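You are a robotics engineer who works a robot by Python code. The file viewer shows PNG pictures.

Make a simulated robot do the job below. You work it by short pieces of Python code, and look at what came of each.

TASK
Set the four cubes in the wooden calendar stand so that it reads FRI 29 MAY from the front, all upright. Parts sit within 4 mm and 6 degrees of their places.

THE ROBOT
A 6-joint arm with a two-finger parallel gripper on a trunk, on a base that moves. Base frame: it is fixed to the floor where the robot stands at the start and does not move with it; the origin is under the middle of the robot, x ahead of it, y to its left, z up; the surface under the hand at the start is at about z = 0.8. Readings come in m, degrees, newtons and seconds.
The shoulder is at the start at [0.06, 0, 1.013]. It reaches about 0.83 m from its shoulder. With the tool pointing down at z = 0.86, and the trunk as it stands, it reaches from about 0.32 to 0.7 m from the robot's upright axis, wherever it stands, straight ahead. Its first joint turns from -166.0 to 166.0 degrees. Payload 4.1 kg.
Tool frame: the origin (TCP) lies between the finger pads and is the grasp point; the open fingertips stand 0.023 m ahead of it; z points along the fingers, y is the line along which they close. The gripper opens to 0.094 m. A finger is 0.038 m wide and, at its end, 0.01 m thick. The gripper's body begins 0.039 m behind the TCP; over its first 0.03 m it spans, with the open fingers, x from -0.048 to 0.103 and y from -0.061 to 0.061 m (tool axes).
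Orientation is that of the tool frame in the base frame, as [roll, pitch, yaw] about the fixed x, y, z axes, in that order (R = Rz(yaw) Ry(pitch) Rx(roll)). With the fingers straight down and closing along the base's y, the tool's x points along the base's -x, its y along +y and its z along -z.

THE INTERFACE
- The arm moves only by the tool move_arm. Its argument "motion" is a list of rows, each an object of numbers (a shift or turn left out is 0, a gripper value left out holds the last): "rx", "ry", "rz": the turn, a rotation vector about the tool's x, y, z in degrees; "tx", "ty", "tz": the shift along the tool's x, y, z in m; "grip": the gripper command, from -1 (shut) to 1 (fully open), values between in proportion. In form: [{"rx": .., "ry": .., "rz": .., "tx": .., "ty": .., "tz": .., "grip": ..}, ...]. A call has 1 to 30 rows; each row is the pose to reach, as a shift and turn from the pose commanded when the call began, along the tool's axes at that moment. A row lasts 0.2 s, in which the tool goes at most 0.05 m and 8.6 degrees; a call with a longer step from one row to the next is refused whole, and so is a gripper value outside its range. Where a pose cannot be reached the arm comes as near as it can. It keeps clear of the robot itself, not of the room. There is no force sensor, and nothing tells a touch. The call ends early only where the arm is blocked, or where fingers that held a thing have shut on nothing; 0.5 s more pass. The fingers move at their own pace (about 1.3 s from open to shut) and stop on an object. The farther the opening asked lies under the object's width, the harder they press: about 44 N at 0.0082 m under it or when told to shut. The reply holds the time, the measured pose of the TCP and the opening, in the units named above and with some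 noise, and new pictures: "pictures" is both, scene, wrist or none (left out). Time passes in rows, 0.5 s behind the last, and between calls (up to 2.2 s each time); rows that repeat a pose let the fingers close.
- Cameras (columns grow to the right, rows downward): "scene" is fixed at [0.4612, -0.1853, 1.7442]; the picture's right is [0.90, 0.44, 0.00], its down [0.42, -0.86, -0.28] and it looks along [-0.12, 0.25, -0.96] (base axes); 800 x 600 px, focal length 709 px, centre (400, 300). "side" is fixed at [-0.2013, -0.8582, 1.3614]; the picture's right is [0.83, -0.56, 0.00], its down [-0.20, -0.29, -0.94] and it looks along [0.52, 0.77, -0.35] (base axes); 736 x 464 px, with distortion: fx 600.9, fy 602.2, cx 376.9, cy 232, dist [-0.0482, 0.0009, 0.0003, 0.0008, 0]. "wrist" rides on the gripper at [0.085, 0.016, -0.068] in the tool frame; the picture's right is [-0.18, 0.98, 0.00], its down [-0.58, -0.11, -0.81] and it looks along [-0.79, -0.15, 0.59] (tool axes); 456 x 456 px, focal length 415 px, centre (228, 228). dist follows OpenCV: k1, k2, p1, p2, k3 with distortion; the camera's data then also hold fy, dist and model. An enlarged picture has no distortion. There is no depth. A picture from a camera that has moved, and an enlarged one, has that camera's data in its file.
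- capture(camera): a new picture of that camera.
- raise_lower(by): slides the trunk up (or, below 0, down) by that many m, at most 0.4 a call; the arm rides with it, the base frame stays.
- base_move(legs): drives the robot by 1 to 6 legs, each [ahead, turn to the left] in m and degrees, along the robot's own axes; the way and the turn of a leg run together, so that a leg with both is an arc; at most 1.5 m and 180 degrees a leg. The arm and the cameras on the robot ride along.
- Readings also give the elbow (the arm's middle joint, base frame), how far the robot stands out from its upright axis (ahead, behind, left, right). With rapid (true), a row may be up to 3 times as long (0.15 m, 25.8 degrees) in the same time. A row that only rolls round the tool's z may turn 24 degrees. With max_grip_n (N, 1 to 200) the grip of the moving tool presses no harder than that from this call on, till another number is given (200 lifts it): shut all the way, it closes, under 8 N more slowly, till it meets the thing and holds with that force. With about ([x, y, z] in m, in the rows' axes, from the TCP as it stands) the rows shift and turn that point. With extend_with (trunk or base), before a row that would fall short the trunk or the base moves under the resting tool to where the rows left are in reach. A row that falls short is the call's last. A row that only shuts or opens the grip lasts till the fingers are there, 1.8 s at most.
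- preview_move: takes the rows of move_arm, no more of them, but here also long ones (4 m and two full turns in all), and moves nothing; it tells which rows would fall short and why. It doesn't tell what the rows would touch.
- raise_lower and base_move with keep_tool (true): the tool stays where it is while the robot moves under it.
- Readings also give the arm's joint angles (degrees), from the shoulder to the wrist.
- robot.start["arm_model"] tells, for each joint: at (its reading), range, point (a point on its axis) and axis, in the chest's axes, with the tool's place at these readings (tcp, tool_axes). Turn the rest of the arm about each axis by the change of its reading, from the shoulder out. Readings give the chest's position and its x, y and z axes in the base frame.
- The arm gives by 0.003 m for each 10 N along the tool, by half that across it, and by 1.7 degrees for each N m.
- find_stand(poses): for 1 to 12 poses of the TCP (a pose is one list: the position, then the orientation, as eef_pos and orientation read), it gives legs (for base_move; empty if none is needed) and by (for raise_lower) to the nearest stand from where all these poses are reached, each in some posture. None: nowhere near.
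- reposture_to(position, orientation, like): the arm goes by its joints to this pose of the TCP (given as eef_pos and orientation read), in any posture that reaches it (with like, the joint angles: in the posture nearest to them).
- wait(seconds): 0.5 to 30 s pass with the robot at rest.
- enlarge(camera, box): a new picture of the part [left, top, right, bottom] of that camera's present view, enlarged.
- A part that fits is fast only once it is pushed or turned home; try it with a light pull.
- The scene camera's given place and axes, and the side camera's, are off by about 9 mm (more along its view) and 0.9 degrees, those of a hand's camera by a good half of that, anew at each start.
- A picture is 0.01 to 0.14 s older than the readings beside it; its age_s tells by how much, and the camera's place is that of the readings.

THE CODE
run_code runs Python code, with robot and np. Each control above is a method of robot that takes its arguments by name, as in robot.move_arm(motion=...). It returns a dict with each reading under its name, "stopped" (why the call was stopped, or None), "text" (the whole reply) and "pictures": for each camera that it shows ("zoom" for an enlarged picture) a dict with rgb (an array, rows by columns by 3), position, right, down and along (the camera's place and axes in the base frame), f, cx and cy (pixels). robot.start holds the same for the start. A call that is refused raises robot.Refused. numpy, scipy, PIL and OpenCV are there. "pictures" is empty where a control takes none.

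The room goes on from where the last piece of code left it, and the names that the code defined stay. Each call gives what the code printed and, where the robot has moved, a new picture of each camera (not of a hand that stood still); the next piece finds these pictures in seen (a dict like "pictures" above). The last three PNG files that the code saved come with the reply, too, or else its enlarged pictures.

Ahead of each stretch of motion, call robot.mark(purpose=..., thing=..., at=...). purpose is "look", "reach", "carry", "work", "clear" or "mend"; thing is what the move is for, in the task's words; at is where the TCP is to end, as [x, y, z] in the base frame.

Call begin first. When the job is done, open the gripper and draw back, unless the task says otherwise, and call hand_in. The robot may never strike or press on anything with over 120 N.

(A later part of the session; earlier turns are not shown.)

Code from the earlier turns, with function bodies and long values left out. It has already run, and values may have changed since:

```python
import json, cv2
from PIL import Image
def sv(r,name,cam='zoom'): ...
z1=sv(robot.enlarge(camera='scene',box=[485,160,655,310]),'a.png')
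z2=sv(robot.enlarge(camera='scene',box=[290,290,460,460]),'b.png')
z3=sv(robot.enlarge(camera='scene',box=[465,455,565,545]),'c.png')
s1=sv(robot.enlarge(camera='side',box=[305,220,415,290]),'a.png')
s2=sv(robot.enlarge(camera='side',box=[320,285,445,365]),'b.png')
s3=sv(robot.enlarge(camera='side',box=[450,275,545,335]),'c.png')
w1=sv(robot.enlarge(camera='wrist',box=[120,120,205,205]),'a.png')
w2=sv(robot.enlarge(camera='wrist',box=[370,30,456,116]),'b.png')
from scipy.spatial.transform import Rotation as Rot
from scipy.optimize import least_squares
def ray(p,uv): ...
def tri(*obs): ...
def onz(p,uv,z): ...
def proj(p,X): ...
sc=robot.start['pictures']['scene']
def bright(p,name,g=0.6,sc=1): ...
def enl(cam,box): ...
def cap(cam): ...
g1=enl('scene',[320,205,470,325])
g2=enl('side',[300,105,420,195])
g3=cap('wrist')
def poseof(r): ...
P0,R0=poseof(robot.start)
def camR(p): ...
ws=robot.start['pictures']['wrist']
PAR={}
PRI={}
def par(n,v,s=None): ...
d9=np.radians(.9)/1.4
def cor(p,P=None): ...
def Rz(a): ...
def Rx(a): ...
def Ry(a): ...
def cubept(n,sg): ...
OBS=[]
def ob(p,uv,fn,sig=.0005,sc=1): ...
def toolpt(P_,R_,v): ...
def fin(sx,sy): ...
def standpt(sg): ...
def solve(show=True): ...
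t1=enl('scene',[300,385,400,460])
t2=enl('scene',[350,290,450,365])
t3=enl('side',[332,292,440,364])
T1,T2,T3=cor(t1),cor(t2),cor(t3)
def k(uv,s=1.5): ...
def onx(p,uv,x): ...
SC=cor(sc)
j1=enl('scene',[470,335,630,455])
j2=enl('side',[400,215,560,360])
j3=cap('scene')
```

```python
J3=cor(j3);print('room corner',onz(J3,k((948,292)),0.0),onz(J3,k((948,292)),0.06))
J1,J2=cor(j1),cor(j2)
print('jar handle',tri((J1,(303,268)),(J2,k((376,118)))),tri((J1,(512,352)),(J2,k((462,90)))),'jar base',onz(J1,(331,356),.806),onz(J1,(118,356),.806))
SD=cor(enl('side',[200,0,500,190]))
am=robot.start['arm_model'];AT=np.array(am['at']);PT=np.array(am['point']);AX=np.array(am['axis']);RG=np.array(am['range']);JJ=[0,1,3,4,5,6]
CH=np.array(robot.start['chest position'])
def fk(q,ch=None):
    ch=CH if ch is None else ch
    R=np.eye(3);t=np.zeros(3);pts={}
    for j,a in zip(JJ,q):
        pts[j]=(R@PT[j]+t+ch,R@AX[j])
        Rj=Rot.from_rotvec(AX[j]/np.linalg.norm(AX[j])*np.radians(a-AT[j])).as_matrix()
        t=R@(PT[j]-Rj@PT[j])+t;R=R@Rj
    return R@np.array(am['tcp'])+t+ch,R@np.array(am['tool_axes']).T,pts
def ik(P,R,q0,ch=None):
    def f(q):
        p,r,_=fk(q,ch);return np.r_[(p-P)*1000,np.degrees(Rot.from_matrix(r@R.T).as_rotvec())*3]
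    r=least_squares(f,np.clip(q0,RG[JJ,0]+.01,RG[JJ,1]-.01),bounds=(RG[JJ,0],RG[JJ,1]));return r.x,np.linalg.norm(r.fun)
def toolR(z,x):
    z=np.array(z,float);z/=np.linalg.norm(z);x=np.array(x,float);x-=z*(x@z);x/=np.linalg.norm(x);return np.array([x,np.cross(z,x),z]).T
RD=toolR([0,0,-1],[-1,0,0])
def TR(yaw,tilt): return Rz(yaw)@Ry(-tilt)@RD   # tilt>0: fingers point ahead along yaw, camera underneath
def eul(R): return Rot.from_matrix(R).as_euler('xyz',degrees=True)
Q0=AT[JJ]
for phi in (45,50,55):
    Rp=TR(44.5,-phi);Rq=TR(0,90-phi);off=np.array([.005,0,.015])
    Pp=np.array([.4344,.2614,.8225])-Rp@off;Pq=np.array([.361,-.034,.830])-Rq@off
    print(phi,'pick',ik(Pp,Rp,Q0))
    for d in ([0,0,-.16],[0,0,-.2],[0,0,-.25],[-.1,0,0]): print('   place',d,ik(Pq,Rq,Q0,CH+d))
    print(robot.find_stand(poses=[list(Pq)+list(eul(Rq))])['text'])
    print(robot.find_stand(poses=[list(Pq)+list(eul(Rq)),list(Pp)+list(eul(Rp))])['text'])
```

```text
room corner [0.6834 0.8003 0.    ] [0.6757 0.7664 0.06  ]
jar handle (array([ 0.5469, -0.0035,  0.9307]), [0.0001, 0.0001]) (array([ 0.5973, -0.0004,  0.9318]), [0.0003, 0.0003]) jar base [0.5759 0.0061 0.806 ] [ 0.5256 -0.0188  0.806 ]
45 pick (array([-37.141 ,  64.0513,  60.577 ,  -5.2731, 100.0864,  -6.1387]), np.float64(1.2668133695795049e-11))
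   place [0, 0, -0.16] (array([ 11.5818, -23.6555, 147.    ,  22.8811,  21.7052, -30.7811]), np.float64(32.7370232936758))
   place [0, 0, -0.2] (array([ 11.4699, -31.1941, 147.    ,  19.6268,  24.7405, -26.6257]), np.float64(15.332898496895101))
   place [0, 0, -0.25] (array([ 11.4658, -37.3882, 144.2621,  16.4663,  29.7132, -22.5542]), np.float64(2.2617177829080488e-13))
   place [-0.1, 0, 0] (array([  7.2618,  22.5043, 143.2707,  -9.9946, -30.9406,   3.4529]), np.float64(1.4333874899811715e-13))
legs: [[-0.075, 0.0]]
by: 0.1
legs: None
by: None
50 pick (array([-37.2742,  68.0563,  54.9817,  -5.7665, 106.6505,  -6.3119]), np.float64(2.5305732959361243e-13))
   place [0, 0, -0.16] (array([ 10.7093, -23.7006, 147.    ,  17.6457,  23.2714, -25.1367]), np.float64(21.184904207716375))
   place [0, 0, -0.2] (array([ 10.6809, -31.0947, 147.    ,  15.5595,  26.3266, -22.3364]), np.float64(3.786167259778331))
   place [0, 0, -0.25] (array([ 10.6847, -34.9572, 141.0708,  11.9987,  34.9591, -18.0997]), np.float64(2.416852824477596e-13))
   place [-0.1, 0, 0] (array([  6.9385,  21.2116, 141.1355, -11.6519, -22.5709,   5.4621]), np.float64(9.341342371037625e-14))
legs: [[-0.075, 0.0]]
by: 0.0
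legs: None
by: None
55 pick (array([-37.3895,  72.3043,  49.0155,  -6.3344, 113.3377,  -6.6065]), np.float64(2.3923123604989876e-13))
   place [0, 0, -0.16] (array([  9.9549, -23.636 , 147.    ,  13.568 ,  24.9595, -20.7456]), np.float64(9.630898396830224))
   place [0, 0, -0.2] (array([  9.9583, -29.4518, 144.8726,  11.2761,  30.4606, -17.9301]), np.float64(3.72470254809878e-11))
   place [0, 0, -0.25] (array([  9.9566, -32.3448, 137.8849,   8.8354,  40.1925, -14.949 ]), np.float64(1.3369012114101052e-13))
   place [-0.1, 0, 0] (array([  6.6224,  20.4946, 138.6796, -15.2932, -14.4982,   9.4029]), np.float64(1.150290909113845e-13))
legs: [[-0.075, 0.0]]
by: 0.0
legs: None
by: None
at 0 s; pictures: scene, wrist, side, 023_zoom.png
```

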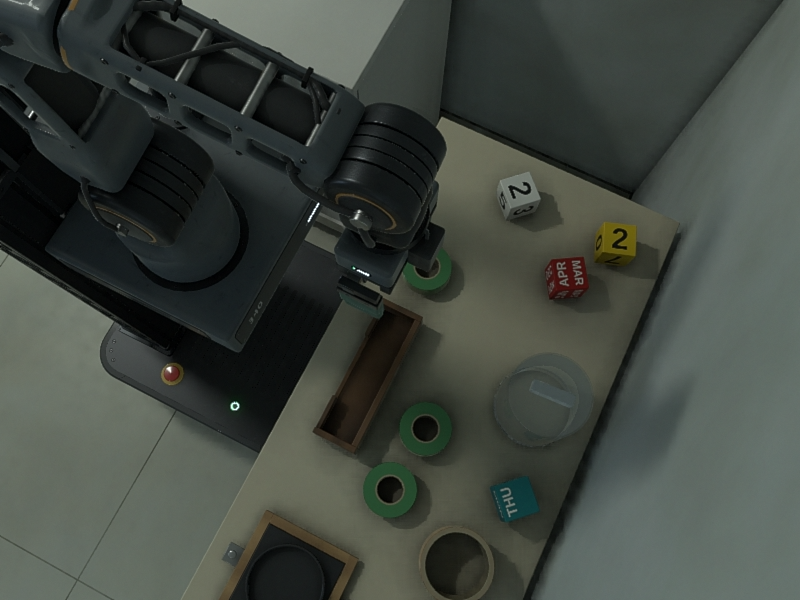

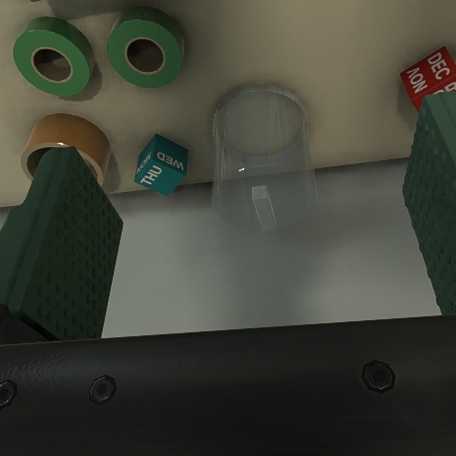

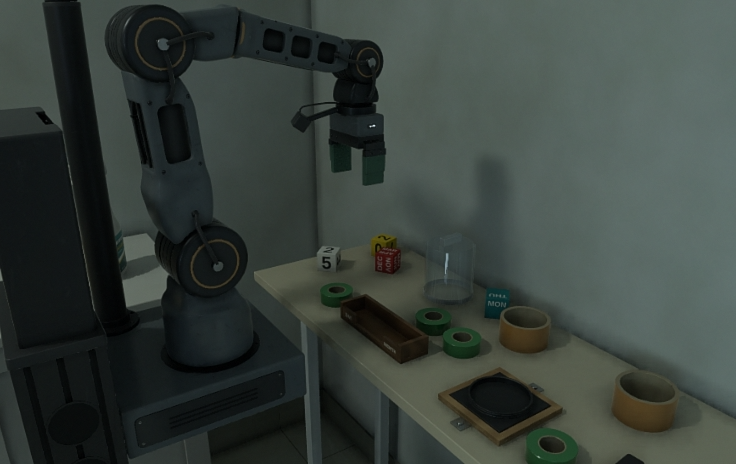

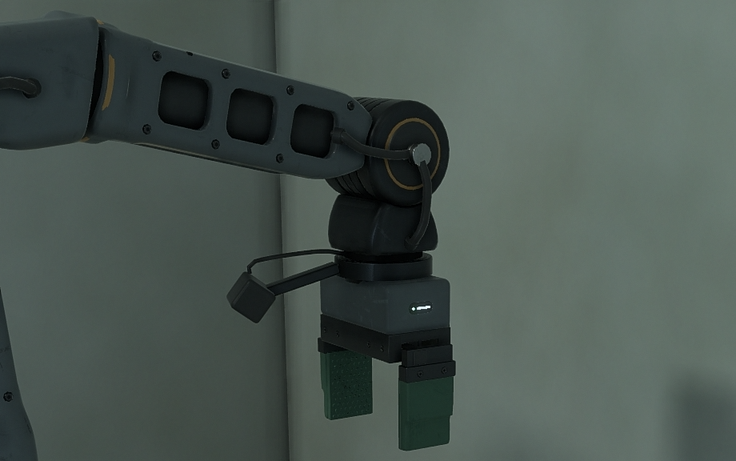

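```python
from scipy.interpolate import PchipInterpolator, CubicSpline
from scipy.spatial.transform import Slerp
def ony(p,uv,y):
    o,d=ray(p,uv);return o+d*(y-o[1])/d[1]
G1,G2=cor(g1),cor(g2)
for uv,y in [((118,211),.016),((177,128),.016),((33,155),.018),((92,68),.018),((19,128),.046)]: print('cam',R0.T@(ony(G2,k(uv),y)-P0))
for uv in [(652,120),(578,275),(468,235)]: print('box',R0.T@(onz(G1,uv,1.1068+.088)-P0))
def boxpts(lo,hi,st=.004):
    ax=[np.linspace(a,b,max(2,int(np.ceil((b-a)/st))+1)) for a,b in zip(lo,hi)]
    G=np.stack(np.meshgrid(*ax,indexing='ij'),-1).reshape(-1,3)
    return G[(np.isclose(G,lo)|np.isclose(G,hi)).any(1)]
RCW=R0.T@camR(ws)
HB={'body':boxpts([-.027,-.05,-.095],[.027,.05,-.039],.008),'box':boxpts([-.048,-.03,-.095],[-.026,.04,-.05],.008),
    'cam':boxpts([-.016,-.016,-.028],[.016,.016,.002],.006)@RCW.T+[.085,.016,-.068],'neck':boxpts([-.038,-.038,-.14],[.038,.038,-.095],.012),'wr':boxpts([-.04,-.058,-.217],[.04,.058,-.137],.012)}
def hand(w):
    H=dict(HB)
    f=np.r_[boxpts([-.019,w/2,.003],[.019,w/2+.010,.023],.003),boxpts([-.019,w/2,-.027],[.019,w/2+.014,.003],.003),boxpts([-.021,w/2,-.05],[.021,w/2+.015,-.027],.006)]
    H['f+']=f;H['f-']=f*[1,-1,1];return H
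def sdbox(c,h,yaw=0):
    c=np.array(c);h=np.array(h);R=Rz(yaw)
    def f(X):
        q=np.abs((X-c)@R)-h;return np.linalg.norm(np.maximum(q,0),axis=1)+np.minimum(q.max(1),0)
    return f
def sdb(lo,hi): return sdbox((np.array(lo)+hi)/2,(np.array(hi)-lo)/2)
def sdcyl(x,y,r,top):
    def f(X):
        q=np.c_[np.hypot(X[:,0]-x,X[:,1]-y)-r,X[:,2]-top];return np.linalg.norm(np.maximum(q,0),axis=1)+np.minimum(q.max(1),0)
    return f
OB={'table':sdb([.272,-1,.77],[.66,.342,.8005]),'wall':lambda X:.675-X[:,0],'jar':sdcyl(.575,.004,.058,.922),'jarh':sdb([.545,-.008,.9],[.6,.018,.934]),
 'tape1':sdcyl(.367,.109,.035,.826),'tape2':sdcyl(.458,-.086,.035,.826),'tape3':sdcyl(.45,-.172,.035,.826),'brown':sdcyl(.561,-.217,.048,.85),
 'sback':sdb([.384,-.155,.8],[.392,.042,.836]),'sleft':sdb([.332,.0337,.8],[.392,.042,.836]),'sright':sdb([.332,-.155,.8],[.392,-.147,.836]),
 'sday':sdb([.332,-.0115,.8],[.338,.034,.8287]),'smonth':sdb([.332,-.147,.8],[.338,-.1013,.8287]),'slip':sdb([.332,-.147,.8],[.338,.034,.812]),'sfloor':sdb([.332,-.147,.8],[.392,.034,.808])}
def cubeob(n): OB[n]=sdbox([PAR[n][0],PAR[n][1],.823],[.0225]*3,PAR[n][2])
for n in('white','yellow','red','teal'): cubeob(n)
def clear(path,w,skip=(),held=None,lim=.02):
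    out={}
    for i,(P,R) in enumerate(path):
        H=hand(w[i] if np.ndim(w) else w)
        if held is not None: H['held']=boxpts([-.022]*3,[.022]*3,.004)@held[1].T+held[0]
        for hn,pts in H.items():
            X=pts@R.T+P
            for on,f in OB.items():
                if on in skip: continue
                d=f(X).min()
                if d<lim and d<out.get((hn,on),(9,))[0]: out[(hn,on)]=(round(float(d),4),i)
    return sorted([(v[0],kk,v[1]) for kk,v in out.items()])
CMD=[np.array([.3553,.0163,1.1067]),RD.copy()];LAST=robot.start;WID=.094
def mkpath(wps,v=.04,w=7.5,blend=.35,vend=None,start=None):
    """poses through wps, corners rounded; per-waypoint speed may be given as third item"""
    W=[tuple(start or CMD)]+list(wps);Ps=[];Qs=[]
    for a,b in zip(W[:-1],W[1:]):
        vv=b[2] if len(b)>2 else v
        n=max(np.linalg.norm(np.array(b[0])-a[0])/vv,np.degrees(Rot.from_matrix(b[1]@a[1].T).magnitude())/w,.05)
        m=max(int(round(n*50)),2);t=np.arange(m)/m
        Ps.append(np.array(a[0])+np.outer(t,np.array(b[0])-a[0]));Qs.append(Slerp([0,1],Rot.from_matrix([a[1],b[1]]))(t).as_quat())
    Ps=np.r_[np.concatenate(Ps),[W[-1][0]]];Qs=np.r_[np.concatenate(Qs),[Rot.from_matrix(W[-1][1]).as_quat()]]
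    for i in range(1,len(Qs)):
        if Qs[i]@Qs[i-1]<0: Qs[i]*=-1
    A=np.c_[Ps,Qs];K=min(90,len(A));A=np.r_[[A[0]]*(K-1),A,[A[-1]]*(K-1)]
    A=np.stack([np.convolve(A[:,j],np.ones(K)/K,'valid') for j in range(7)],1)
    n=int(np.ceil((len(A)-1)/50));idx=np.round(np.arange(1,n+1)*(len(A)-1)/n).astype(int)
    return [(A[i,:3],Rot.from_quat(A[i,3:]).as_matrix()) for i in idx]
def g_of(w): return float(np.clip(2*w/.094-1,-1,1))
def rows(path,w=None):
    out=[]
    for i,(P,R) in enumerate(path):
        t=CMD[1].T@(P-CMD[0]);rv=np.degrees(Rot.from_matrix(CMD[1].T@R).as_rotvec())
        d=dict(zip(('tx','ty','tz','rx','ry','rz'),map(float,np.r_[t,rv])))
        ww=w[i] if isinstance(w,(list,np.ndarray)) else w
        if ww is not None: d['grip']=g_of(ww)
        out.append(d)
    return out
def qnow(): return np.array(LAST['joint angles'])[JJ]
def joints(path,q=None,ch=None,show=True):
    q=qnow() if q is None else q;ch=np.array(LAST['chest position']) if ch is None else ch;L=[]
    for P,R in path:
        q,e=ik(P,R,q,ch);L.append(np.r_[q,e])
    L=np.array(L)
    if show: print(np.round(L,1))
    return L
def brief(r): print({kk:r.get(kk) for kk in('stopped','clock','eef_pos','orientation','width','joint angles','chest position')})
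def go(path,w=None,**kw):
    global LAST
    for i in range(0,len(path),30):
        seg=path[i:i+30];r=robot.move_arm(motion=rows(seg,w[i:i+30] if isinstance(w,(list,np.ndarray)) else w),**kw);LAST=r
        if r['stopped']: print(r['text']);CMD[:]=poseof(r);raise RuntimeError('stopped')
        CMD[:]=[np.array(seg[-1][0]),seg[-1][1]]
    brief(r);P,R=poseof(r);print('err mm',np.round((P-CMD[0])*1000,1),'deg',np.round(np.degrees(Rot.from_matrix(R@CMD[1].T).as_rotvec()),2));return r
def prev(path): print(robot.preview_move(motion=rows(path[:30]))['text'])
def wcam(P,R):
    M=R@RCW;return cor(dict(cam='wrist',position=P+R@[.0861,.0167,-.0697],right=M[:,0],down=M[:,1],along=M[:,2],f=415,cx=228,cy=228))
yf=np.array([.576,.277,.823]);yn=Rz(19)[:,1]
for P,yaw,t in [((.45,.31,.98),40,-20),((.45,.31,.98),35,-15),((.46,.32,.97),35,-15),((.46,.32,.97),30,-20),((.46,.31,1.0),35,-20),((.46,.30,.96),30,-15)]:
    c=wcam(np.array(P),TR(yaw,t));d=c['position']-yf
    print(P,yaw,t,proj(c,yf),np.degrees(np.arcsin(d@yn/np.linalg.norm(d))),proj(c,[.434,.261,.83]),proj(c,[.542,.18,.83]))
```

```text
cam [ 0.1011  0.0001 -0.0666]
cam [ 0.0864  0.0001 -0.0827]
cam [ 0.1194  0.0021 -0.08  ]
cam [ 0.1049  0.0021 -0.0967]
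cam [ 0.1086  0.0301 -0.0805]
box [-0.0476  0.012  -0.088 ]
box [-0.0483 -0.0177 -0.088 ]
box [-0.0292 -0.0195 -0.088 ]
(0.45, 0.31, 0.98) 40 -20 [123.6705 209.9481] 11.29163408588856 [192.9005   6.5058] [ -5.3269 102.6992]
(0.45, 0.31, 0.98) 35 -15 [133.196  198.1273] 11.884510777432268 [180.0979 -14.1693] [ -5.9265 104.3898]
(0.46, 0.32, 0.97) 35 -15 [120.0305 190.2607] 13.68391845226864 [164.4987 -43.3572] [-31.04    88.6731]
(0.46, 0.32, 0.97) 30 -20 [136.2288 220.0092] 15.084246905874535 [165.2792  -5.6679] [ -8.2703 131.4339]
(0.46, 0.31, 1.0) 35 -20 [147.1513 195.1802] 11.248466165328473 [199.173   -9.6133] [ 22.1869 100.745 ]
(0.46, 0.3, 0.96) 30 -15 [158.2422 216.6533] 11.405139161550895 [194.9133 -13.0007] [  8.4671 130.9324]
at 0 s; pictures: none, as the robot has not moved
```

```python
HB['cam']=boxpts([-.016,-.016,-.035],[.016,.016,-.002],.006)@RCW.T+[.087,.014,-.068]
V=(np.array([.465,.31,.965]),TR(30,-30))
c=wcam(*V);print(proj(c,yf),proj(c,[.434,.261,.83]),proj(c,[.542,.18,.83]))
phi=50;Rp=TR(44.5,-phi);off=np.array([.005,0,.016]);Pp=np.array([.4344,.2614,.8225])-Rp@off
p1=mkpath([V]);p2=mkpath([(Pp-Rp[:,2]*.04+[0,0,.01],Rp),(Pp,Rp,.02)],start=V)
joints(p1+p2);print(clear(p1+p2,.094));prev(p1+p2)
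Rq=TR(0,90-phi);Pq=np.array([.361,-.034,.830])-Rq@off
print(clear([(Pq,Rq)],.044),clear([(Pq,Rq)],.06))
```

```text
[154.2663 264.1161] [198.2246  43.2078] [ 20.007 169.97 ]
[[ -4.8 -12.8 116.6  -0.2  77.    4.    0. ]
 [ -9.5  -8.6 114.9  -0.5  77.2   6.2   0. ]
 [-14.7  -2.7 111.7  -0.4  77.8   8.2   0. ]
 [-19.1   3.6 107.7  -0.1  78.9   9.3   0. ]
 [-23.   10.2 102.7   0.3  80.6   9.8   0. ]
 [-26.3  17.1  96.6   0.9  83.    9.7   0. ]
 [-29.2  24.4  89.4   1.5  86.2   9.2   0. ]
 [-31.8  32.1  80.8   2.1  90.3   8.4   0. ]
 [-34.1  40.6  70.2   2.7  95.6   7.4   0. ]
 [-35.8  48.   60.1   3.1 100.9   6.5   0. ]
 [-36.3  50.8  56.    3.2 102.9   6.2   0. ]
 [-36.4  52.2  55.2   2.7 103.9   5.3   0. ]
 [-36.6  56.7  52.2   1.  107.    2.5   0. ]
 [-37.   62.8  47.6  -1.5 111.1  -1.2   0. ]
 [-37.4  68.9  42.8  -4.2 115.   -4.9   0.3]
 [-37.5  71.2  43.1  -5.7 115.   -6.8   0.2]
 [-37.4  69.7  48.9  -5.8 111.1  -6.6   0. ]
 [-37.3  68.5  53.3  -5.8 107.9  -6.4   0. ]
 [-37.3  68.2  54.6  -5.8 106.9  -6.3   0. ]]
[(-0.0009, ('f+', 'table'), 18), (-0.0009, ('f-', 'table'), 18)]
every row is in reach
[(0.0032, ('f+', 'sback'), 0), (0.0032, ('f-', 'sback'), 0), (0.0045, ('f+', 'sday'), 0), (0.0076, ('f+', 'sfloor'), 0), (0.0076, ('f-', 'sfloor'), 0), (0.0151, ('f+', 'table'), 0), (0.0151, ('f-', 'table'), 0), (0.0152, ('f+', 'slip'), 0), (0.0152, ('f-', 'slip'), 0)] [(0.0032, ('f+', 'sback'), 0), (0.0032, ('f-', 'sback'), 0), (0.0045, ('f+', 'sday'), 0), (0.0076, ('f+', 'sfloor'), 0), (0.0076, ('f-', 'sfloor'), 0), (0.0151, ('f+', 'table'), 0), (0.0151, ('f-', 'table'), 0), (0.0152, ('f+', 'slip'), 0), (0.0152, ('f-', 'slip'), 0)]
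at 0 s; pictures: scene, wrist, side
```

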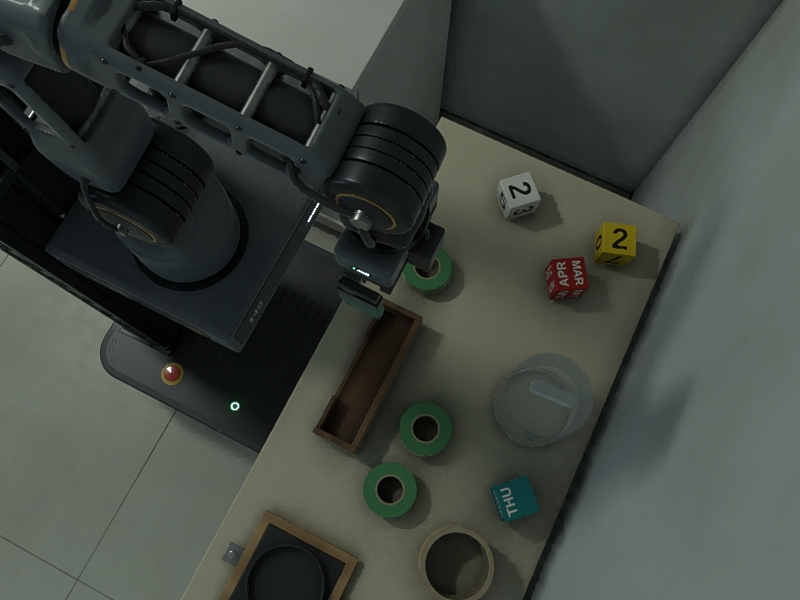

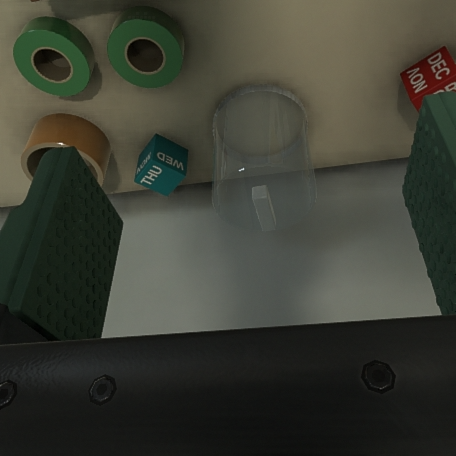

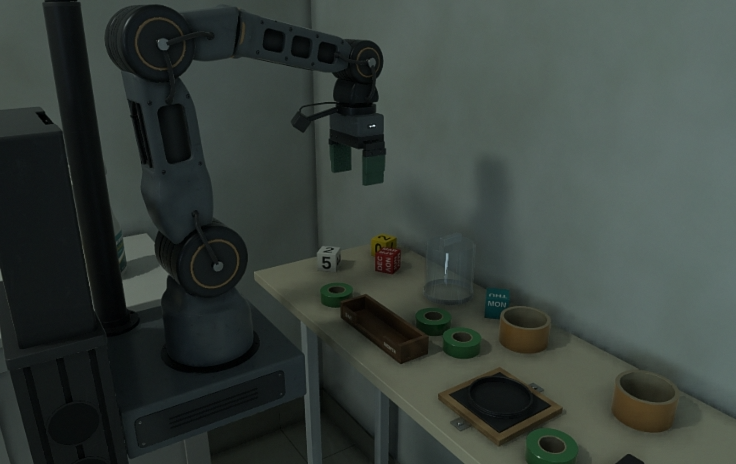

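```python
phi=47;Rp=TR(44.5,-phi);off=np.array([.004,0,.022]);Pp=np.array([.4344,.2614,.8225])-Rp@off
robot.mark(purpose='reach',thing='white number cube (2)',at=[float(v) for v in Pp])
r=go(p1,.094,max_grip_n=30)
PV,RV=CMD[0].copy(),CMD[1].copy();rV=r
v0=cap('wrist');bright(v0,'a.png',sc=2)
def zoomat(cam,X,h,base=None):
    if base is None: base=cor(cap(cam))
    uv=proj(base,X);H,W=base['rgb'].shape[:2];hw=h*W/H
    x0=np.clip(uv[0]-hw,0,W-2*hw);y0=np.clip(uv[1]-h,0,H-2*h)
    return enl(cam,[x0,y0,x0+2*hw,y0+2*h])
v1=zoomat('wrist',[.584,.255,.823],60);bright(v1,'b.png',sc=2)
v2=zoomat('wrist',[.434,.261,.823],70);bright(v2,'c.png',sc=2)
print(RV.T@(v0['position']-PV),poseof(r)[1].T@(v0['position']-poseof(r)[0]))
print(np.degrees(Rot.from_matrix(camR(v0)@(RV@RCW).T).as_rotvec()))
```

```text
{'stopped': None, 'clock': 2.6, 'eef_pos': [0.4652, 0.3117, 0.9645], 'orientation': [179.9, -30.0, -149.7], 'width': 0.0938, 'joint angles': [-36.4, 51.0, 0.0, 55.8, 3.2, 103.0, 6.1], 'chest position': [0.0001, 0.0004, 1.0123]}
err mm [ 0.2  1.7 -0.5] deg [0.07 0.04 0.25]
[ 0.0867  0.0162 -0.0692] [ 0.0877  0.0151 -0.0692]
[0.1318 0.0146 0.167 ]
at 3 s; pictures: scene, wrist, side, a.png, b.png, c.png
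```

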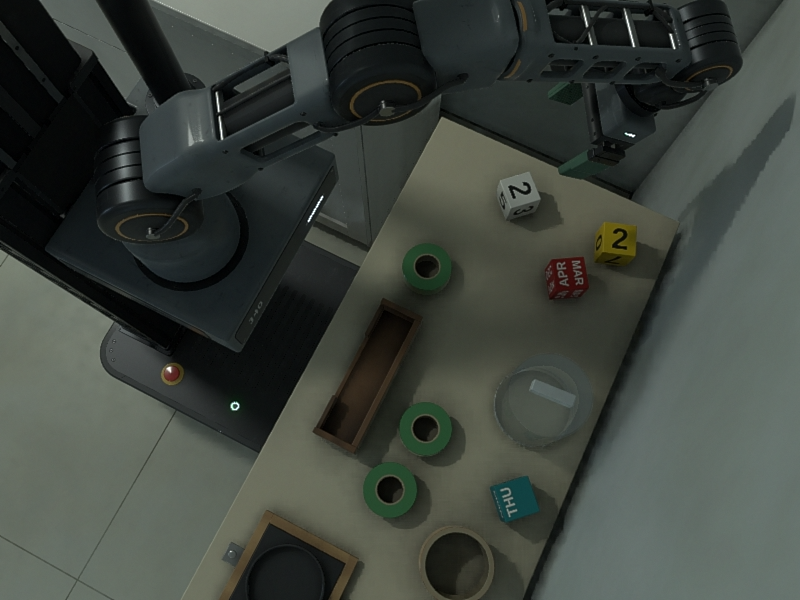

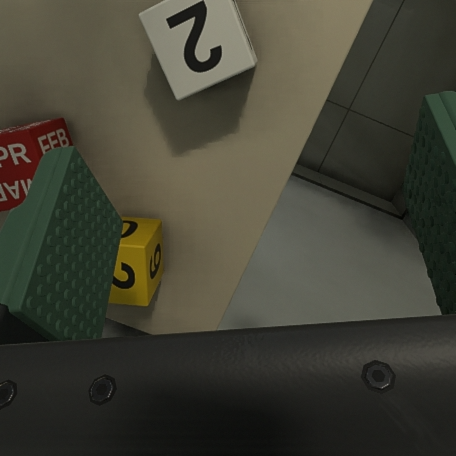

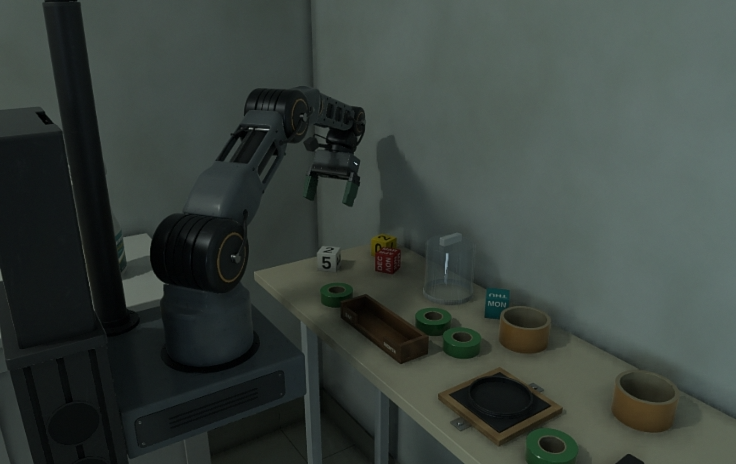

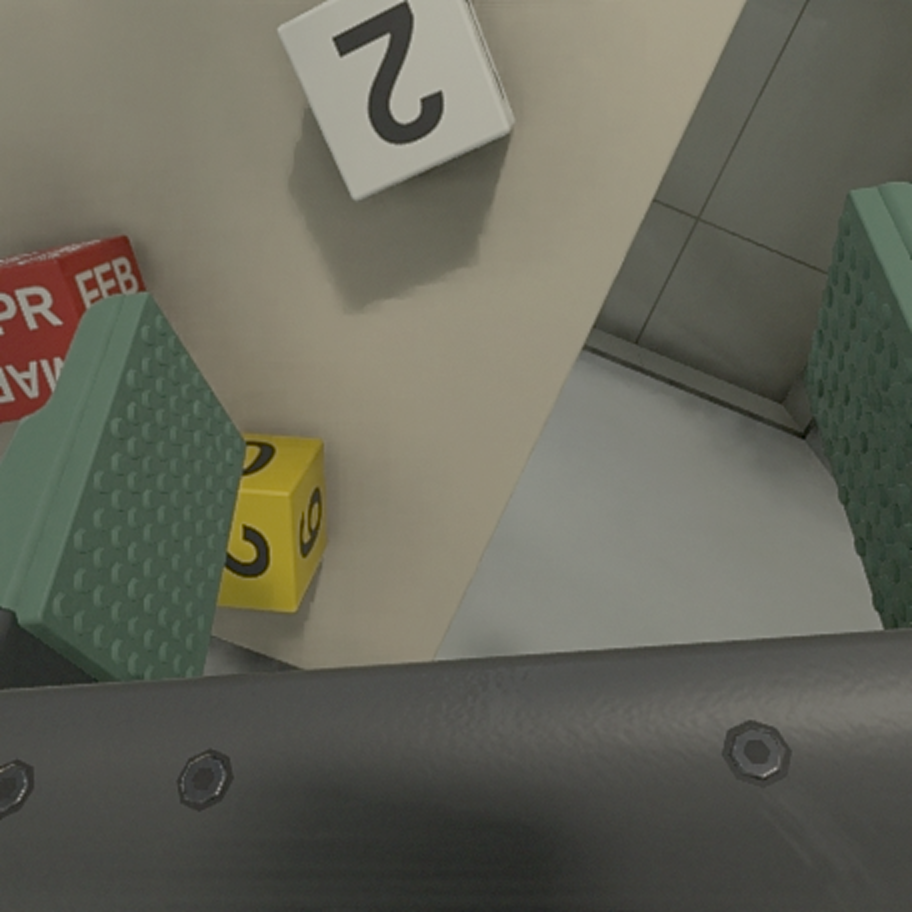

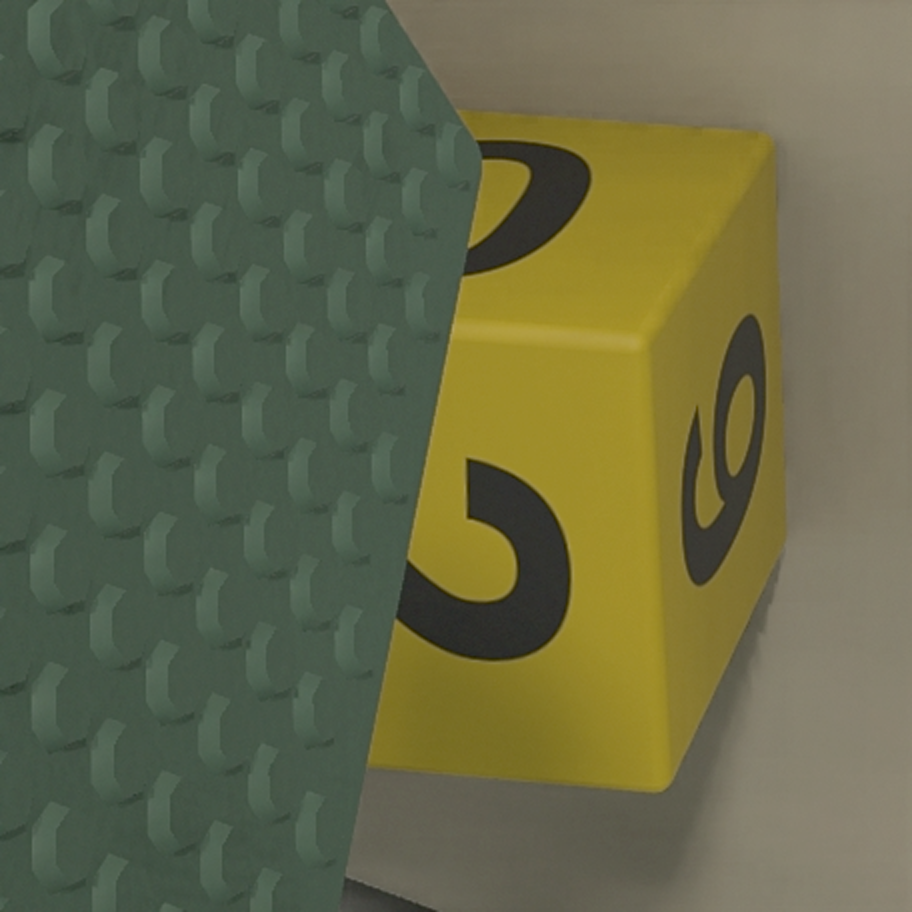

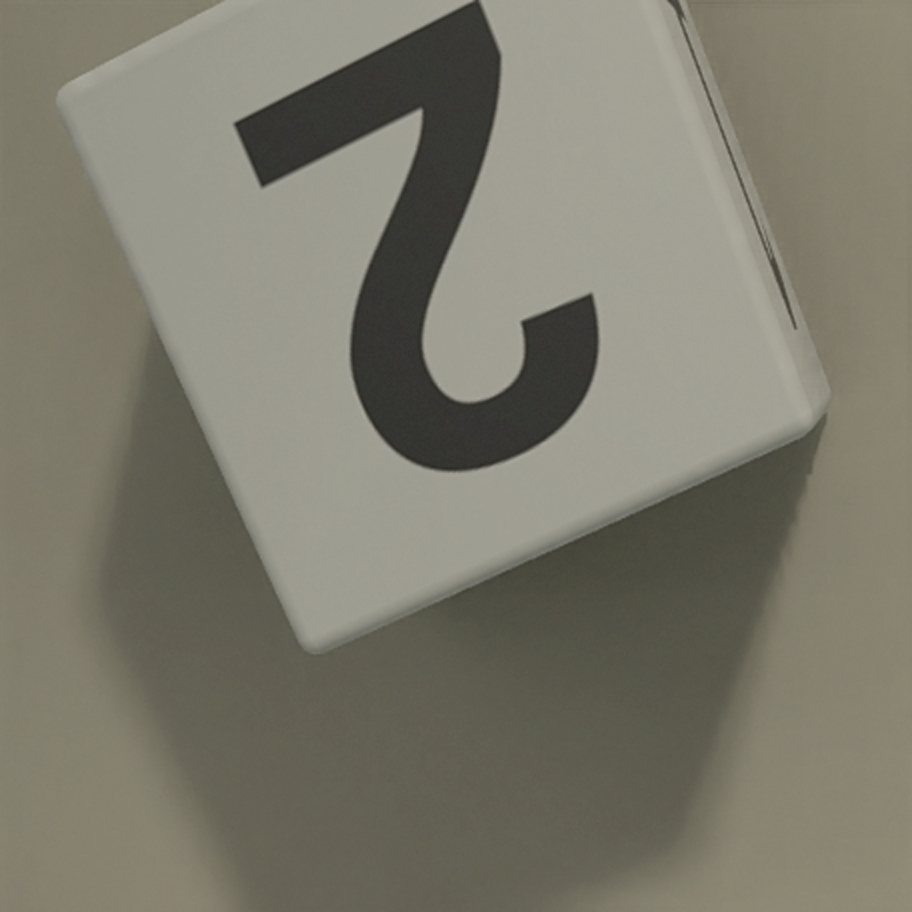

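```python
CM=np.array([.086,.016,-.069])
STOPS={}
def newstop(name,r,pic):
    P1,R1=poseof(r);R2=camR(pic)@RCW.T;P2=pic['position']-R2@CM
    STOPS[name]=((CMD[0]+P1+P2)/3,Rot.from_matrix([CMD[1],R1,R2]).mean().as_matrix())
    par('st_'+name,np.zeros(6),[.0006]*3+[.002]*3)
def stoppose(name,P=None):
    d=(P or PAR)['st_'+name];return STOPS[name][0]+d[:3],Rot.from_rotvec(d[3:]).as_matrix()@STOPS[name][1]
STOPS['0']=(np.array([.3554,.0162,1.1069]),RD);par('st_0',np.zeros(6),[.0006]*3+[.002]*3)
newstop('v',rV,v0)
for p in (w1,w2,g3): p['stop']='0'
for p in (v0,v1,v2): p['stop']='v'
def cor(p,P=None):
    P=P or PAR;d=P[p['cam']]
    if p.get('stop'):
        Pt,Rt=stoppose(p['stop'],P);R=Rt@RCW;o=Pt+Rt@CM
    else: R=camR(p);o=np.array(p['position'])
    R2=R@Rot.from_rotvec(d[3:]).as_matrix()
    q=dict(p);q['position']=o+R@d[:3];q['right'],q['down'],q['along']=R2.T;return q
def tp(stop,v):
    def f(P):
        Pt,Rt=stoppose(stop,P);return Pt+Rt@np.array(v(P) if callable(v) else v)
    return f
# rebind the hand points to stop 0
NEW=[]
for p,uv,fn,sig in OBS:
    if any(p is g for g in (g1,g2,g3)): NEW.append((p,uv,tp('0',lambda P,fn=fn:R0.T@(fn(P)-P0)),sig))
    elif any(p is g for g in (z2,s2)): pass
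    else: NEW.append((p,uv,fn,.002))
OBS[:]=NEW
for p,uv,sg,s_ in [(t1,(434,548),(1,-1,1),1),(t1,(99,375),(-1,-1,1),1),(t2,(584,216),(1,1,1),1),(t3,(960,424),(1,-1,1),1.5),(t3,(692,520),(-1,-1,1),1.5),(t3,(362,16),(1,1,1),1.5),(t3,(114,91),(-1,1,1),1.5),(t3,(955,594),(1,-1,0),1.5),(t3,(118,245),(-1,1,0),1.5)]: ob(p,uv,standpt(sg),.0004,s_)
def rect(p,c,n,u,N=200,h=.026):
    q=cor(p);r_=np.cross(u,n);g=np.linspace(-h,h,N)
    X=c+g[None,:,None]*r_-g[:,None,None]*u;uv=proj(q,X.reshape(-1,3)).reshape(N,N,2).astype(np.float32)-.5
    return (255*(cv2.remap(p['rgb'],uv[...,0],uv[...,1],cv2.INTER_LINEAR)/255.)**.6).astype(np.uint8)
par('rad',[.002],.0004)
def tablecube(n): return lambda P:(np.array([P[n][0],P[n][1],P['zt'][0]+P['s'][0]/2]),Rz(P[n][2]))
from scipy.ndimage import map_coordinates,gaussian_filter1d
def silh(q,C,R,P):
    h=P['s'][0]/2-P['rad'][0];e=R.T@(q['position']-C);out=[]
    for ax in range(3):
        i,j=[(1,2),(0,2),(0,1)][ax]
        for si in(-1,1):
            for sj in(-1,1):
                if (e[i]*si>P['s'][0]/2)!=(e[j]*sj>P['s'][0]/2):
                    m=np.zeros(3);m[i]=si;m[j]=sj;out.append((ax,m))
    return out
def edgegeo(q,C,R,P,ax,m):
    M=C+R@m*(P['s'][0]/2-P['rad'][0]);d=R[:,ax];n=np.cross(d,M-q['position']);n/=np.linalg.norm(n)
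    if n@(R@m)<0:n=-n
    return M+n*P['rad'][0],d,n
EOBS=[]
def findedge(p,q,M,d,n,half,rng,thr=6):
    ts=np.linspace(-half,half,25);ss=np.linspace(-rng,rng,81)
    X=M+ts[:,None,None]*d+ss[None,:,None]*n;uv=proj(q,X.reshape(-1,3)).reshape(25,81,2);H,W=p['rgb'].shape[:2]
    ok=((uv>1)&(uv<[W-1,H-1])).all((1,2))
    if ok.sum()<8: return None
    im=cv2.GaussianBlur(p['rgb'].astype(np.float32),(0,0),1.0)
    v=np.stack([map_coordinates(im[...,c_],[uv[...,1]-.5,uv[...,0]-.5],order=1,mode='nearest') for c_ in range(3)],-1)
    v=np.concatenate([v.mean(-1,keepdims=True),2.0*(v-v.mean(-1,keepdims=True))],-1)
    pps=np.linalg.norm(uv[12,1]-uv[12,0])
    g=np.linalg.norm(gaussian_filter1d(v,max(1,.8/pps),axis=1,order=1),axis=-1)/pps
    i=g.argmax(1);ok&=(i>2)&(i<78)&(g.max(1)>thr/4)
    if ok.sum()<8: return None
    t,s=ts[ok],ss[i[ok]];best=None;tol=max(.9/pps*(ss[1]-ss[0]),.00008)
    for a in range(len(t)):
        for b in range(a+4,len(t)):
            sl=(s[b]-s[a])/(t[b]-t[a])
            if abs(sl)>.1: continue
            inl=np.abs(s[a]+sl*(t-t[a])-s)<tol
            if best is None or inl.sum()>best.sum(): best=inl
    if best is None or best.sum()<9: return None
    co=np.polyfit(t[best],s[best],1);tt=np.array([t[best].min(),t[best].max()])
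    return proj(q,M+tt[:,None]*d+np.polyval(co,tt)[:,None]*n)
def addedges(p,pose,rng=.0025,sig=.0002,tag=None):
    q=cor(p);C,R=pose(PAR);cnt=0
    for ax,m in silh(q,C,R,PAR):
        uv=findedge(p,q,*edgegeo(q,C,R,PAR,ax,m),.018,rng)
        if uv is not None:
            EOBS.append((p,uv,(lambda q,P,ax=ax,m=m:edgegeo(q,*pose(P),P,ax,m)),sig,tag));cnt+=1
    return cnt
def eres(q,uv,geo,P):
    M,d,n=geo(q,P);z=(M-q['position'])@q['along']
    D=q['along']+np.outer((uv[:,0]-q['cx'])/q['f'],q['right'])+np.outer((uv[:,1]-q['cy'])/q['f'],q['down'])
    return (q['position']+D*z-M)@n
def solve(show=None,names=None,obs=None,eobs=None):
    names=names or list(PAR);sz=[len(PAR[n]) for n in names];off=np.cumsum([0]+sz);obs=OBS if obs is None else obs;eobs=EOBS if eobs is None else eobs
    def un(x): return {n:x[off[i]:off[i+1]] for i,n in enumerate(names)}
    def res(x):
        P={**PAR,**un(x)};out=[];cc={}
        def Q(p):
            if id(p) not in cc: cc[id(p)]=cor(p,P)
            return cc[id(p)]
        for p,uv,fn,sig in obs:
            q=Q(p);X=fn(P);z=(X-q['position'])@q['along'];out+=list((proj(q,X)-uv)*z/q['f']/sig)
        for p,uv,geo,sig,tag in eobs: out+=list(eres(Q(p),uv,geo,P)/sig)
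        for n,(m,s) in PRI.items():
            if n in names: out+=list((P[n]-m)/s)
        return np.array(out)
    r=least_squares(res,np.concatenate([PAR[n] for n in names]),x_scale='jac',loss='soft_l1',f_scale=1.0,max_nfev=25,ftol=1e-4)
    sd=np.sqrt(np.diag(np.linalg.pinv(r.jac.T@r.jac)));PAR.update(un(r.x));S=un(sd)
    N=len(obs)+len(eobs);e=np.linalg.norm(r.fun[:2*N].reshape(-1,2),axis=1)
    for n in (names if show is None else show): print(n,PAR[n],'+-',S[n])
    print('median',np.median(e),'outliers',[(i,(obs+eobs)[i][0]['cam'],round(float(e[i]),1)) for i in np.where(e>3.5)[0]])
    return e[len(obs):]
def prune(e,th=4):
    EOBS[:]=[o for o,x in zip(EOBS,e) if x<th]
def showedges(p,name,sc=1):
    a=(255*(p['rgb']/255.)**.6).astype(np.uint8);a=cv2.resize(a,None,fx=sc,fy=sc,interpolation=cv2.INTER_CUBIC)
    for o in EOBS:
        if o[0] is p: cv2.line(a,tuple(np.round((o[1][0]*sc-.5)*16).astype(int)),tuple(np.round((o[1][1]*sc-.5)*16).astype(int)),(255,0,255),1,cv2.LINE_AA,4)
    Image.fromarray(a).save(name)
import time;t0=time.time()
for p,ns in [(z1,('white','yellow','red')),(s1,('white','yellow','red')),(z3,('teal',)),(s3,('teal',)),(w1,('teal',)),(w2,('red',)),(v1,('yellow',)),(v2,('white',))]:
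    for n in ns: print(p['cam'],n,addedges(p,tablecube(n),.0035 if p is v1 or p is v2 else .0018),end='; ')
e=solve();print(time.time()-t0)
A=Rz(PAR['yellow'][2]);Image.fromarray(rect(v1,tablecube('yellow')(PAR)[0]+A[:,1]*.0225,A[:,1],A[:,2],300)).save('a.png')
h1=zoomat('scene',PV,55);bright(h1,'b.png');h2=enl('side',[280,145,390,215]);bright(h2,'c.png',sc=1.5)
```

```text
scene white 6; scene yellow 6; scene red 6; side white 6; side yellow 5; side red 6; scene teal 6; side teal 6; wrist teal 6; wrist red 4; wrist yellow 4; wrist white 4; scene [ 0.0035 -0.0003 -0.     -0.0108  0.0022 -0.0068] +- [0.0017 0.0016 0.0032 0.0016 0.0021 0.0026]
side [ 0.0076 -0.003   0.004   0.0057 -0.0011 -0.0032] +- [0.0031 0.0013 0.0046 0.0008 0.0025 0.0012]
wrist [-0.0056 -0.0039 -0.0023  0.0058 -0.0018 -0.0048] +- [0.0004 0.0007 0.0008 0.0025 0.0026 0.0023]
zt [0.7991] +- [0.0012]
s [0.0447] +- [0.0002]
white [ 0.4318  0.2619 44.499 ] +- [0.0008 0.0007 0.2334]
yellow [ 0.5817  0.2564 18.9798] +- [0.001  0.0008 0.2447]
red [ 0.5404  0.1806 31.8718] +- [0.0008 0.0007 0.2395]
teal [ 0.5947 -0.1162 43.5748] +- [0.0011 0.0013 0.2048]
fin [0.0184 0.0477 0.023 ] +- [0.0003 0.0004 0.0007]
rs [ 0.0263  0.0216  0.0395 -0.0481] +- [0.0005 0.0004 0.0006 0.0008]
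fs [ 0.01   -0.0621 -0.0323] +- [0.0003 0.0009 0.0009]
led [ 0.0064 -0.0485 -0.0746] +- [0.0005 0.0011 0.001 ]
stand [ 0.3607 -0.0576 -0.0207  0.0298  0.0988  0.0353] +- [0.0008 0.0012 0.1796 0.0002 0.0004 0.0004]
st_0 [-0.0002  0.     -0.0006 -0.0012 -0.0011  0.0007] +- [0.0006 0.0006 0.0008 0.0019 0.0022 0.0017]
st_v [ 0.0002 -0.      0.0005 -0.0004  0.0029 -0.0011] +- [0.0006 0.0006 0.0008 0.0019 0.0037 0.0018]
rad [0.0013] +- [0.0002]
median 0.3195355100491002 outliers [(np.int64(101), 'scene', 6.3), (np.int64(112), 'side', 6.8), (np.int64(123), 'scene', 4.7), (np.int64(127), 'scene', 3.7), (np.int64(144), 'wrist', 10.3)]
6.138409376144409
at 3 s; pictures: a.png, b.png, c.png
```

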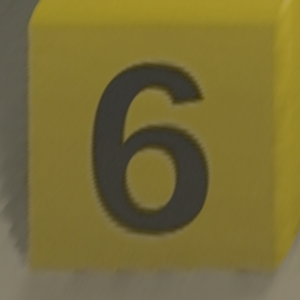

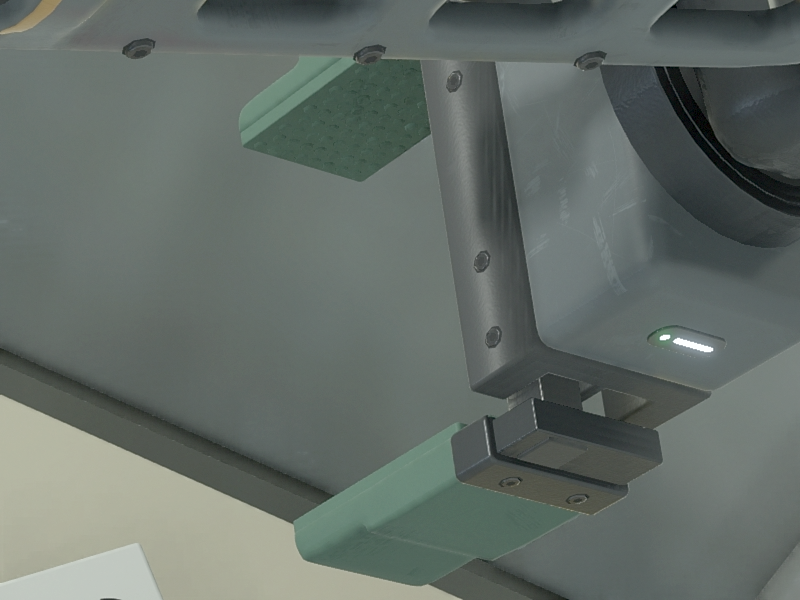

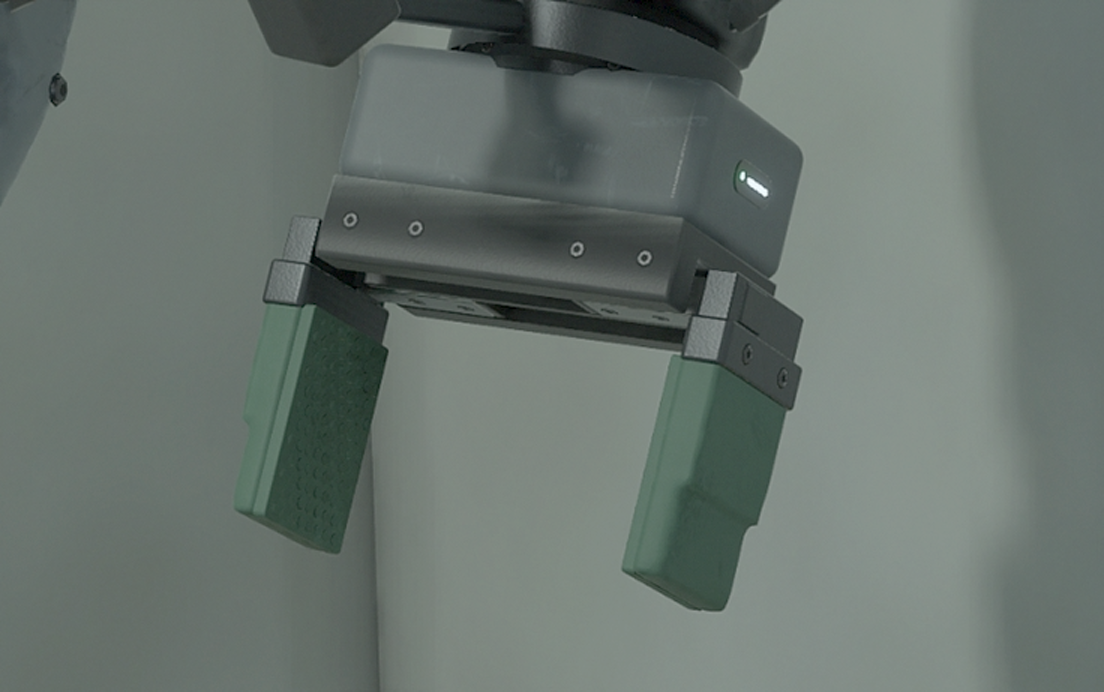

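```python
prune(e)
def rs(i,sy): return lambda P:[P['rs'][0],sy*P['rs'][i],P['rs'][3]]
def fs(sx,w=.0938): return lambda P:P['fs']*[sx,1,1]+[0,(.0938-w)/2,0]
led=lambda P:P['led']
for uv,f in [((454,81),rs(1,1)),((481,261),rs(1,-1)),((493,337),rs(2,-1)),((510,483),fs(1)),((577,500),fs(-1)),((664,337),led),((243,146),fin(1,1)),((360,181),fin(-1,1))]: ob(h1,uv,tp('v',f),.0004)
for uv,f in [((350,219),rs(2,1)),((415,228),rs(1,1)),((576.5,249),rs(1,-1)),((644,258),rs(2,-1)),((747,354),fs(1)),((783,378),fs(-1)),((742,176),led),((266,518),fin(1,1)),((339,553),fin(-1,1)),((621,570),fin(1,-1))]: ob(h2,uv,tp('v',f),.0004,1.5)
e=solve()
Cw,Aw=tablecube('white')(PAR);Rp=TR(PAR['white'][2],-phi);Pp=Cw-Rp@off+[0,0,.0005]
for n in('white','yellow','red','teal'): cubeob(n)
p2=mkpath([(Pp-Rp[:,2]*.02+[0,0,.02],Rp),(Pp,Rp,.015)])
joints(p2);print(clear(p2,.075));prev(p2)
```

```text
scene [ 0.0028 -0.0008 -0.0009 -0.0113  0.0032 -0.0074] +- [0.0014 0.0012 0.0027 0.0013 0.0016 0.0019]
side [ 0.0078 -0.0031  0.004   0.0062 -0.0012 -0.0034] +- [0.0024 0.0011 0.0039 0.0007 0.0019 0.001 ]
wrist [-0.0056 -0.0042 -0.0024  0.0035 -0.0018 -0.0055] +- [0.0003 0.0007 0.0007 0.0019 0.0021 0.0018]
zt [0.8] +- [0.0009]
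s [0.0448] +- [0.0002]
white [ 0.4321  0.262  44.5307] +- [0.0006 0.0007 0.2179]
yellow [ 0.5819  0.2566 19.1049] +- [0.0008 0.0007 0.2306]
red [ 0.5406  0.1806 31.8953] +- [0.0007 0.0007 0.2141]
teal [ 0.5949 -0.116  43.5994] +- [0.001  0.0011 0.1783]
fin [0.0183 0.0477 0.023 ] +- [0.0002 0.0002 0.0007]
rs [ 0.0264  0.0216  0.0394 -0.0481] +- [0.0003 0.0002 0.0003 0.0008]
fs [ 0.0101 -0.0624 -0.0325] +- [0.0002 0.0004 0.0008]
led [ 0.0066 -0.0487 -0.0749] +- [0.0004 0.0004 0.0009]
stand [ 0.361  -0.0576 -0.0153  0.0298  0.0988  0.0352] +- [0.0007 0.001  0.1507 0.0002 0.0004 0.0004]
st_0 [-0.0001  0.0002  0.     -0.0005  0.0002  0.0001] +- [0.0005 0.0006 0.0005 0.0015 0.0016 0.0015]
st_v [ 0.0001 -0.0002 -0.     -0.0002 -0.0004 -0.0005] +- [0.0005 0.0006 0.0005 0.0015 0.0015 0.0016]
rad [0.0014] +- [0.0002]
median 0.2844933136323146 outliers [(np.int64(142), 'scene', 4.2), (np.int64(163), 'wrist', 5.8)]
[[-36.4  51.8  55.9   2.7 103.5   5.2   0. ]
 [-36.6  54.9  55.2   0.9 105.1   2.3   0. ]
 [-37.   59.3  53.8  -1.7 107.1  -1.6   0. ]
 [-37.4  63.4  52.5  -4.1 108.7  -4.9   0. ]
 [-37.5  65.3  53.1  -5.3 108.2  -6.4   0. ]
 [-37.5  65.4  55.3  -5.3 106.   -6.3   0. ]
 [-37.4  65.5  56.8  -5.3 104.3  -6.2   0. ]
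 [-37.4  65.6  57.3  -5.3 103.8  -6.1   0. ]]
[(0.0049, ('f+', 'table'), 7), (0.0049, ('f-', 'table'), 7), (0.0149, ('f-', 'white'), 4), (0.015, ('f+', 'white'), 7)]
every row is in reach
at 3 s; pictures: scene, wrist, side
```

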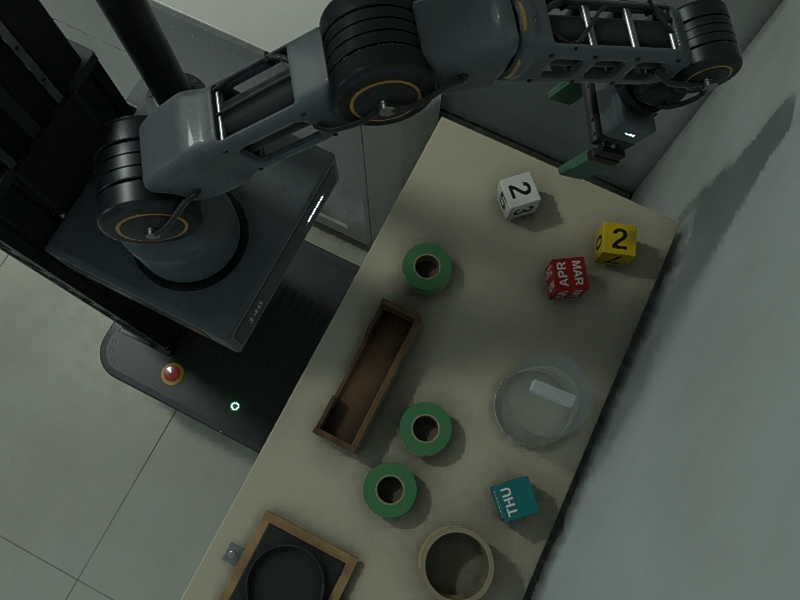

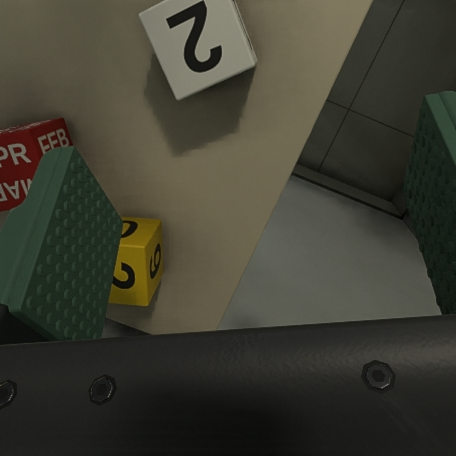

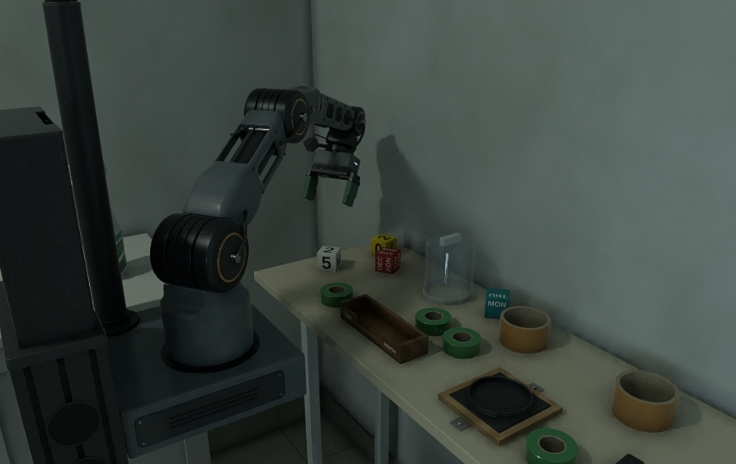

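```python
prune(e)
robot.mark(purpose='reach',thing='white number cube (2)',at=[float(v) for v in Pp])
r=go(p2+[p2[-1]],[.07]*len(p2)+[0.0],max_grip_n=30)
u0=cap('wrist');newstop('wg',r,u0);u0['stop']='wg';bright(u0,'a.png',sc=2)
u1=zoomat('scene',Pp,50);bright(u1,'b.png');u2=enl('side',[300,210,410,280]);bright(u2,'c.png',sc=1.5)
```

```text
{'stopped': None, 'clock': 6.0, 'eef_pos': [0.4459, 0.2751, 0.8381], 'orientation': [-179.7, -47.1, -135.5], 'width': 0.0443, 'joint angles': [-37.5, 65.7, 0.0, 57.1, -5.6, 104.0, -6.1], 'chest position': [0.0001, 0.0003, 1.0123]}
err mm [ 0.4 -0.1  3.1] deg [-0.22 -0.07  0.19]
at 6 s; pictures: scene, wrist, side, a.png, b.png, c.png
```

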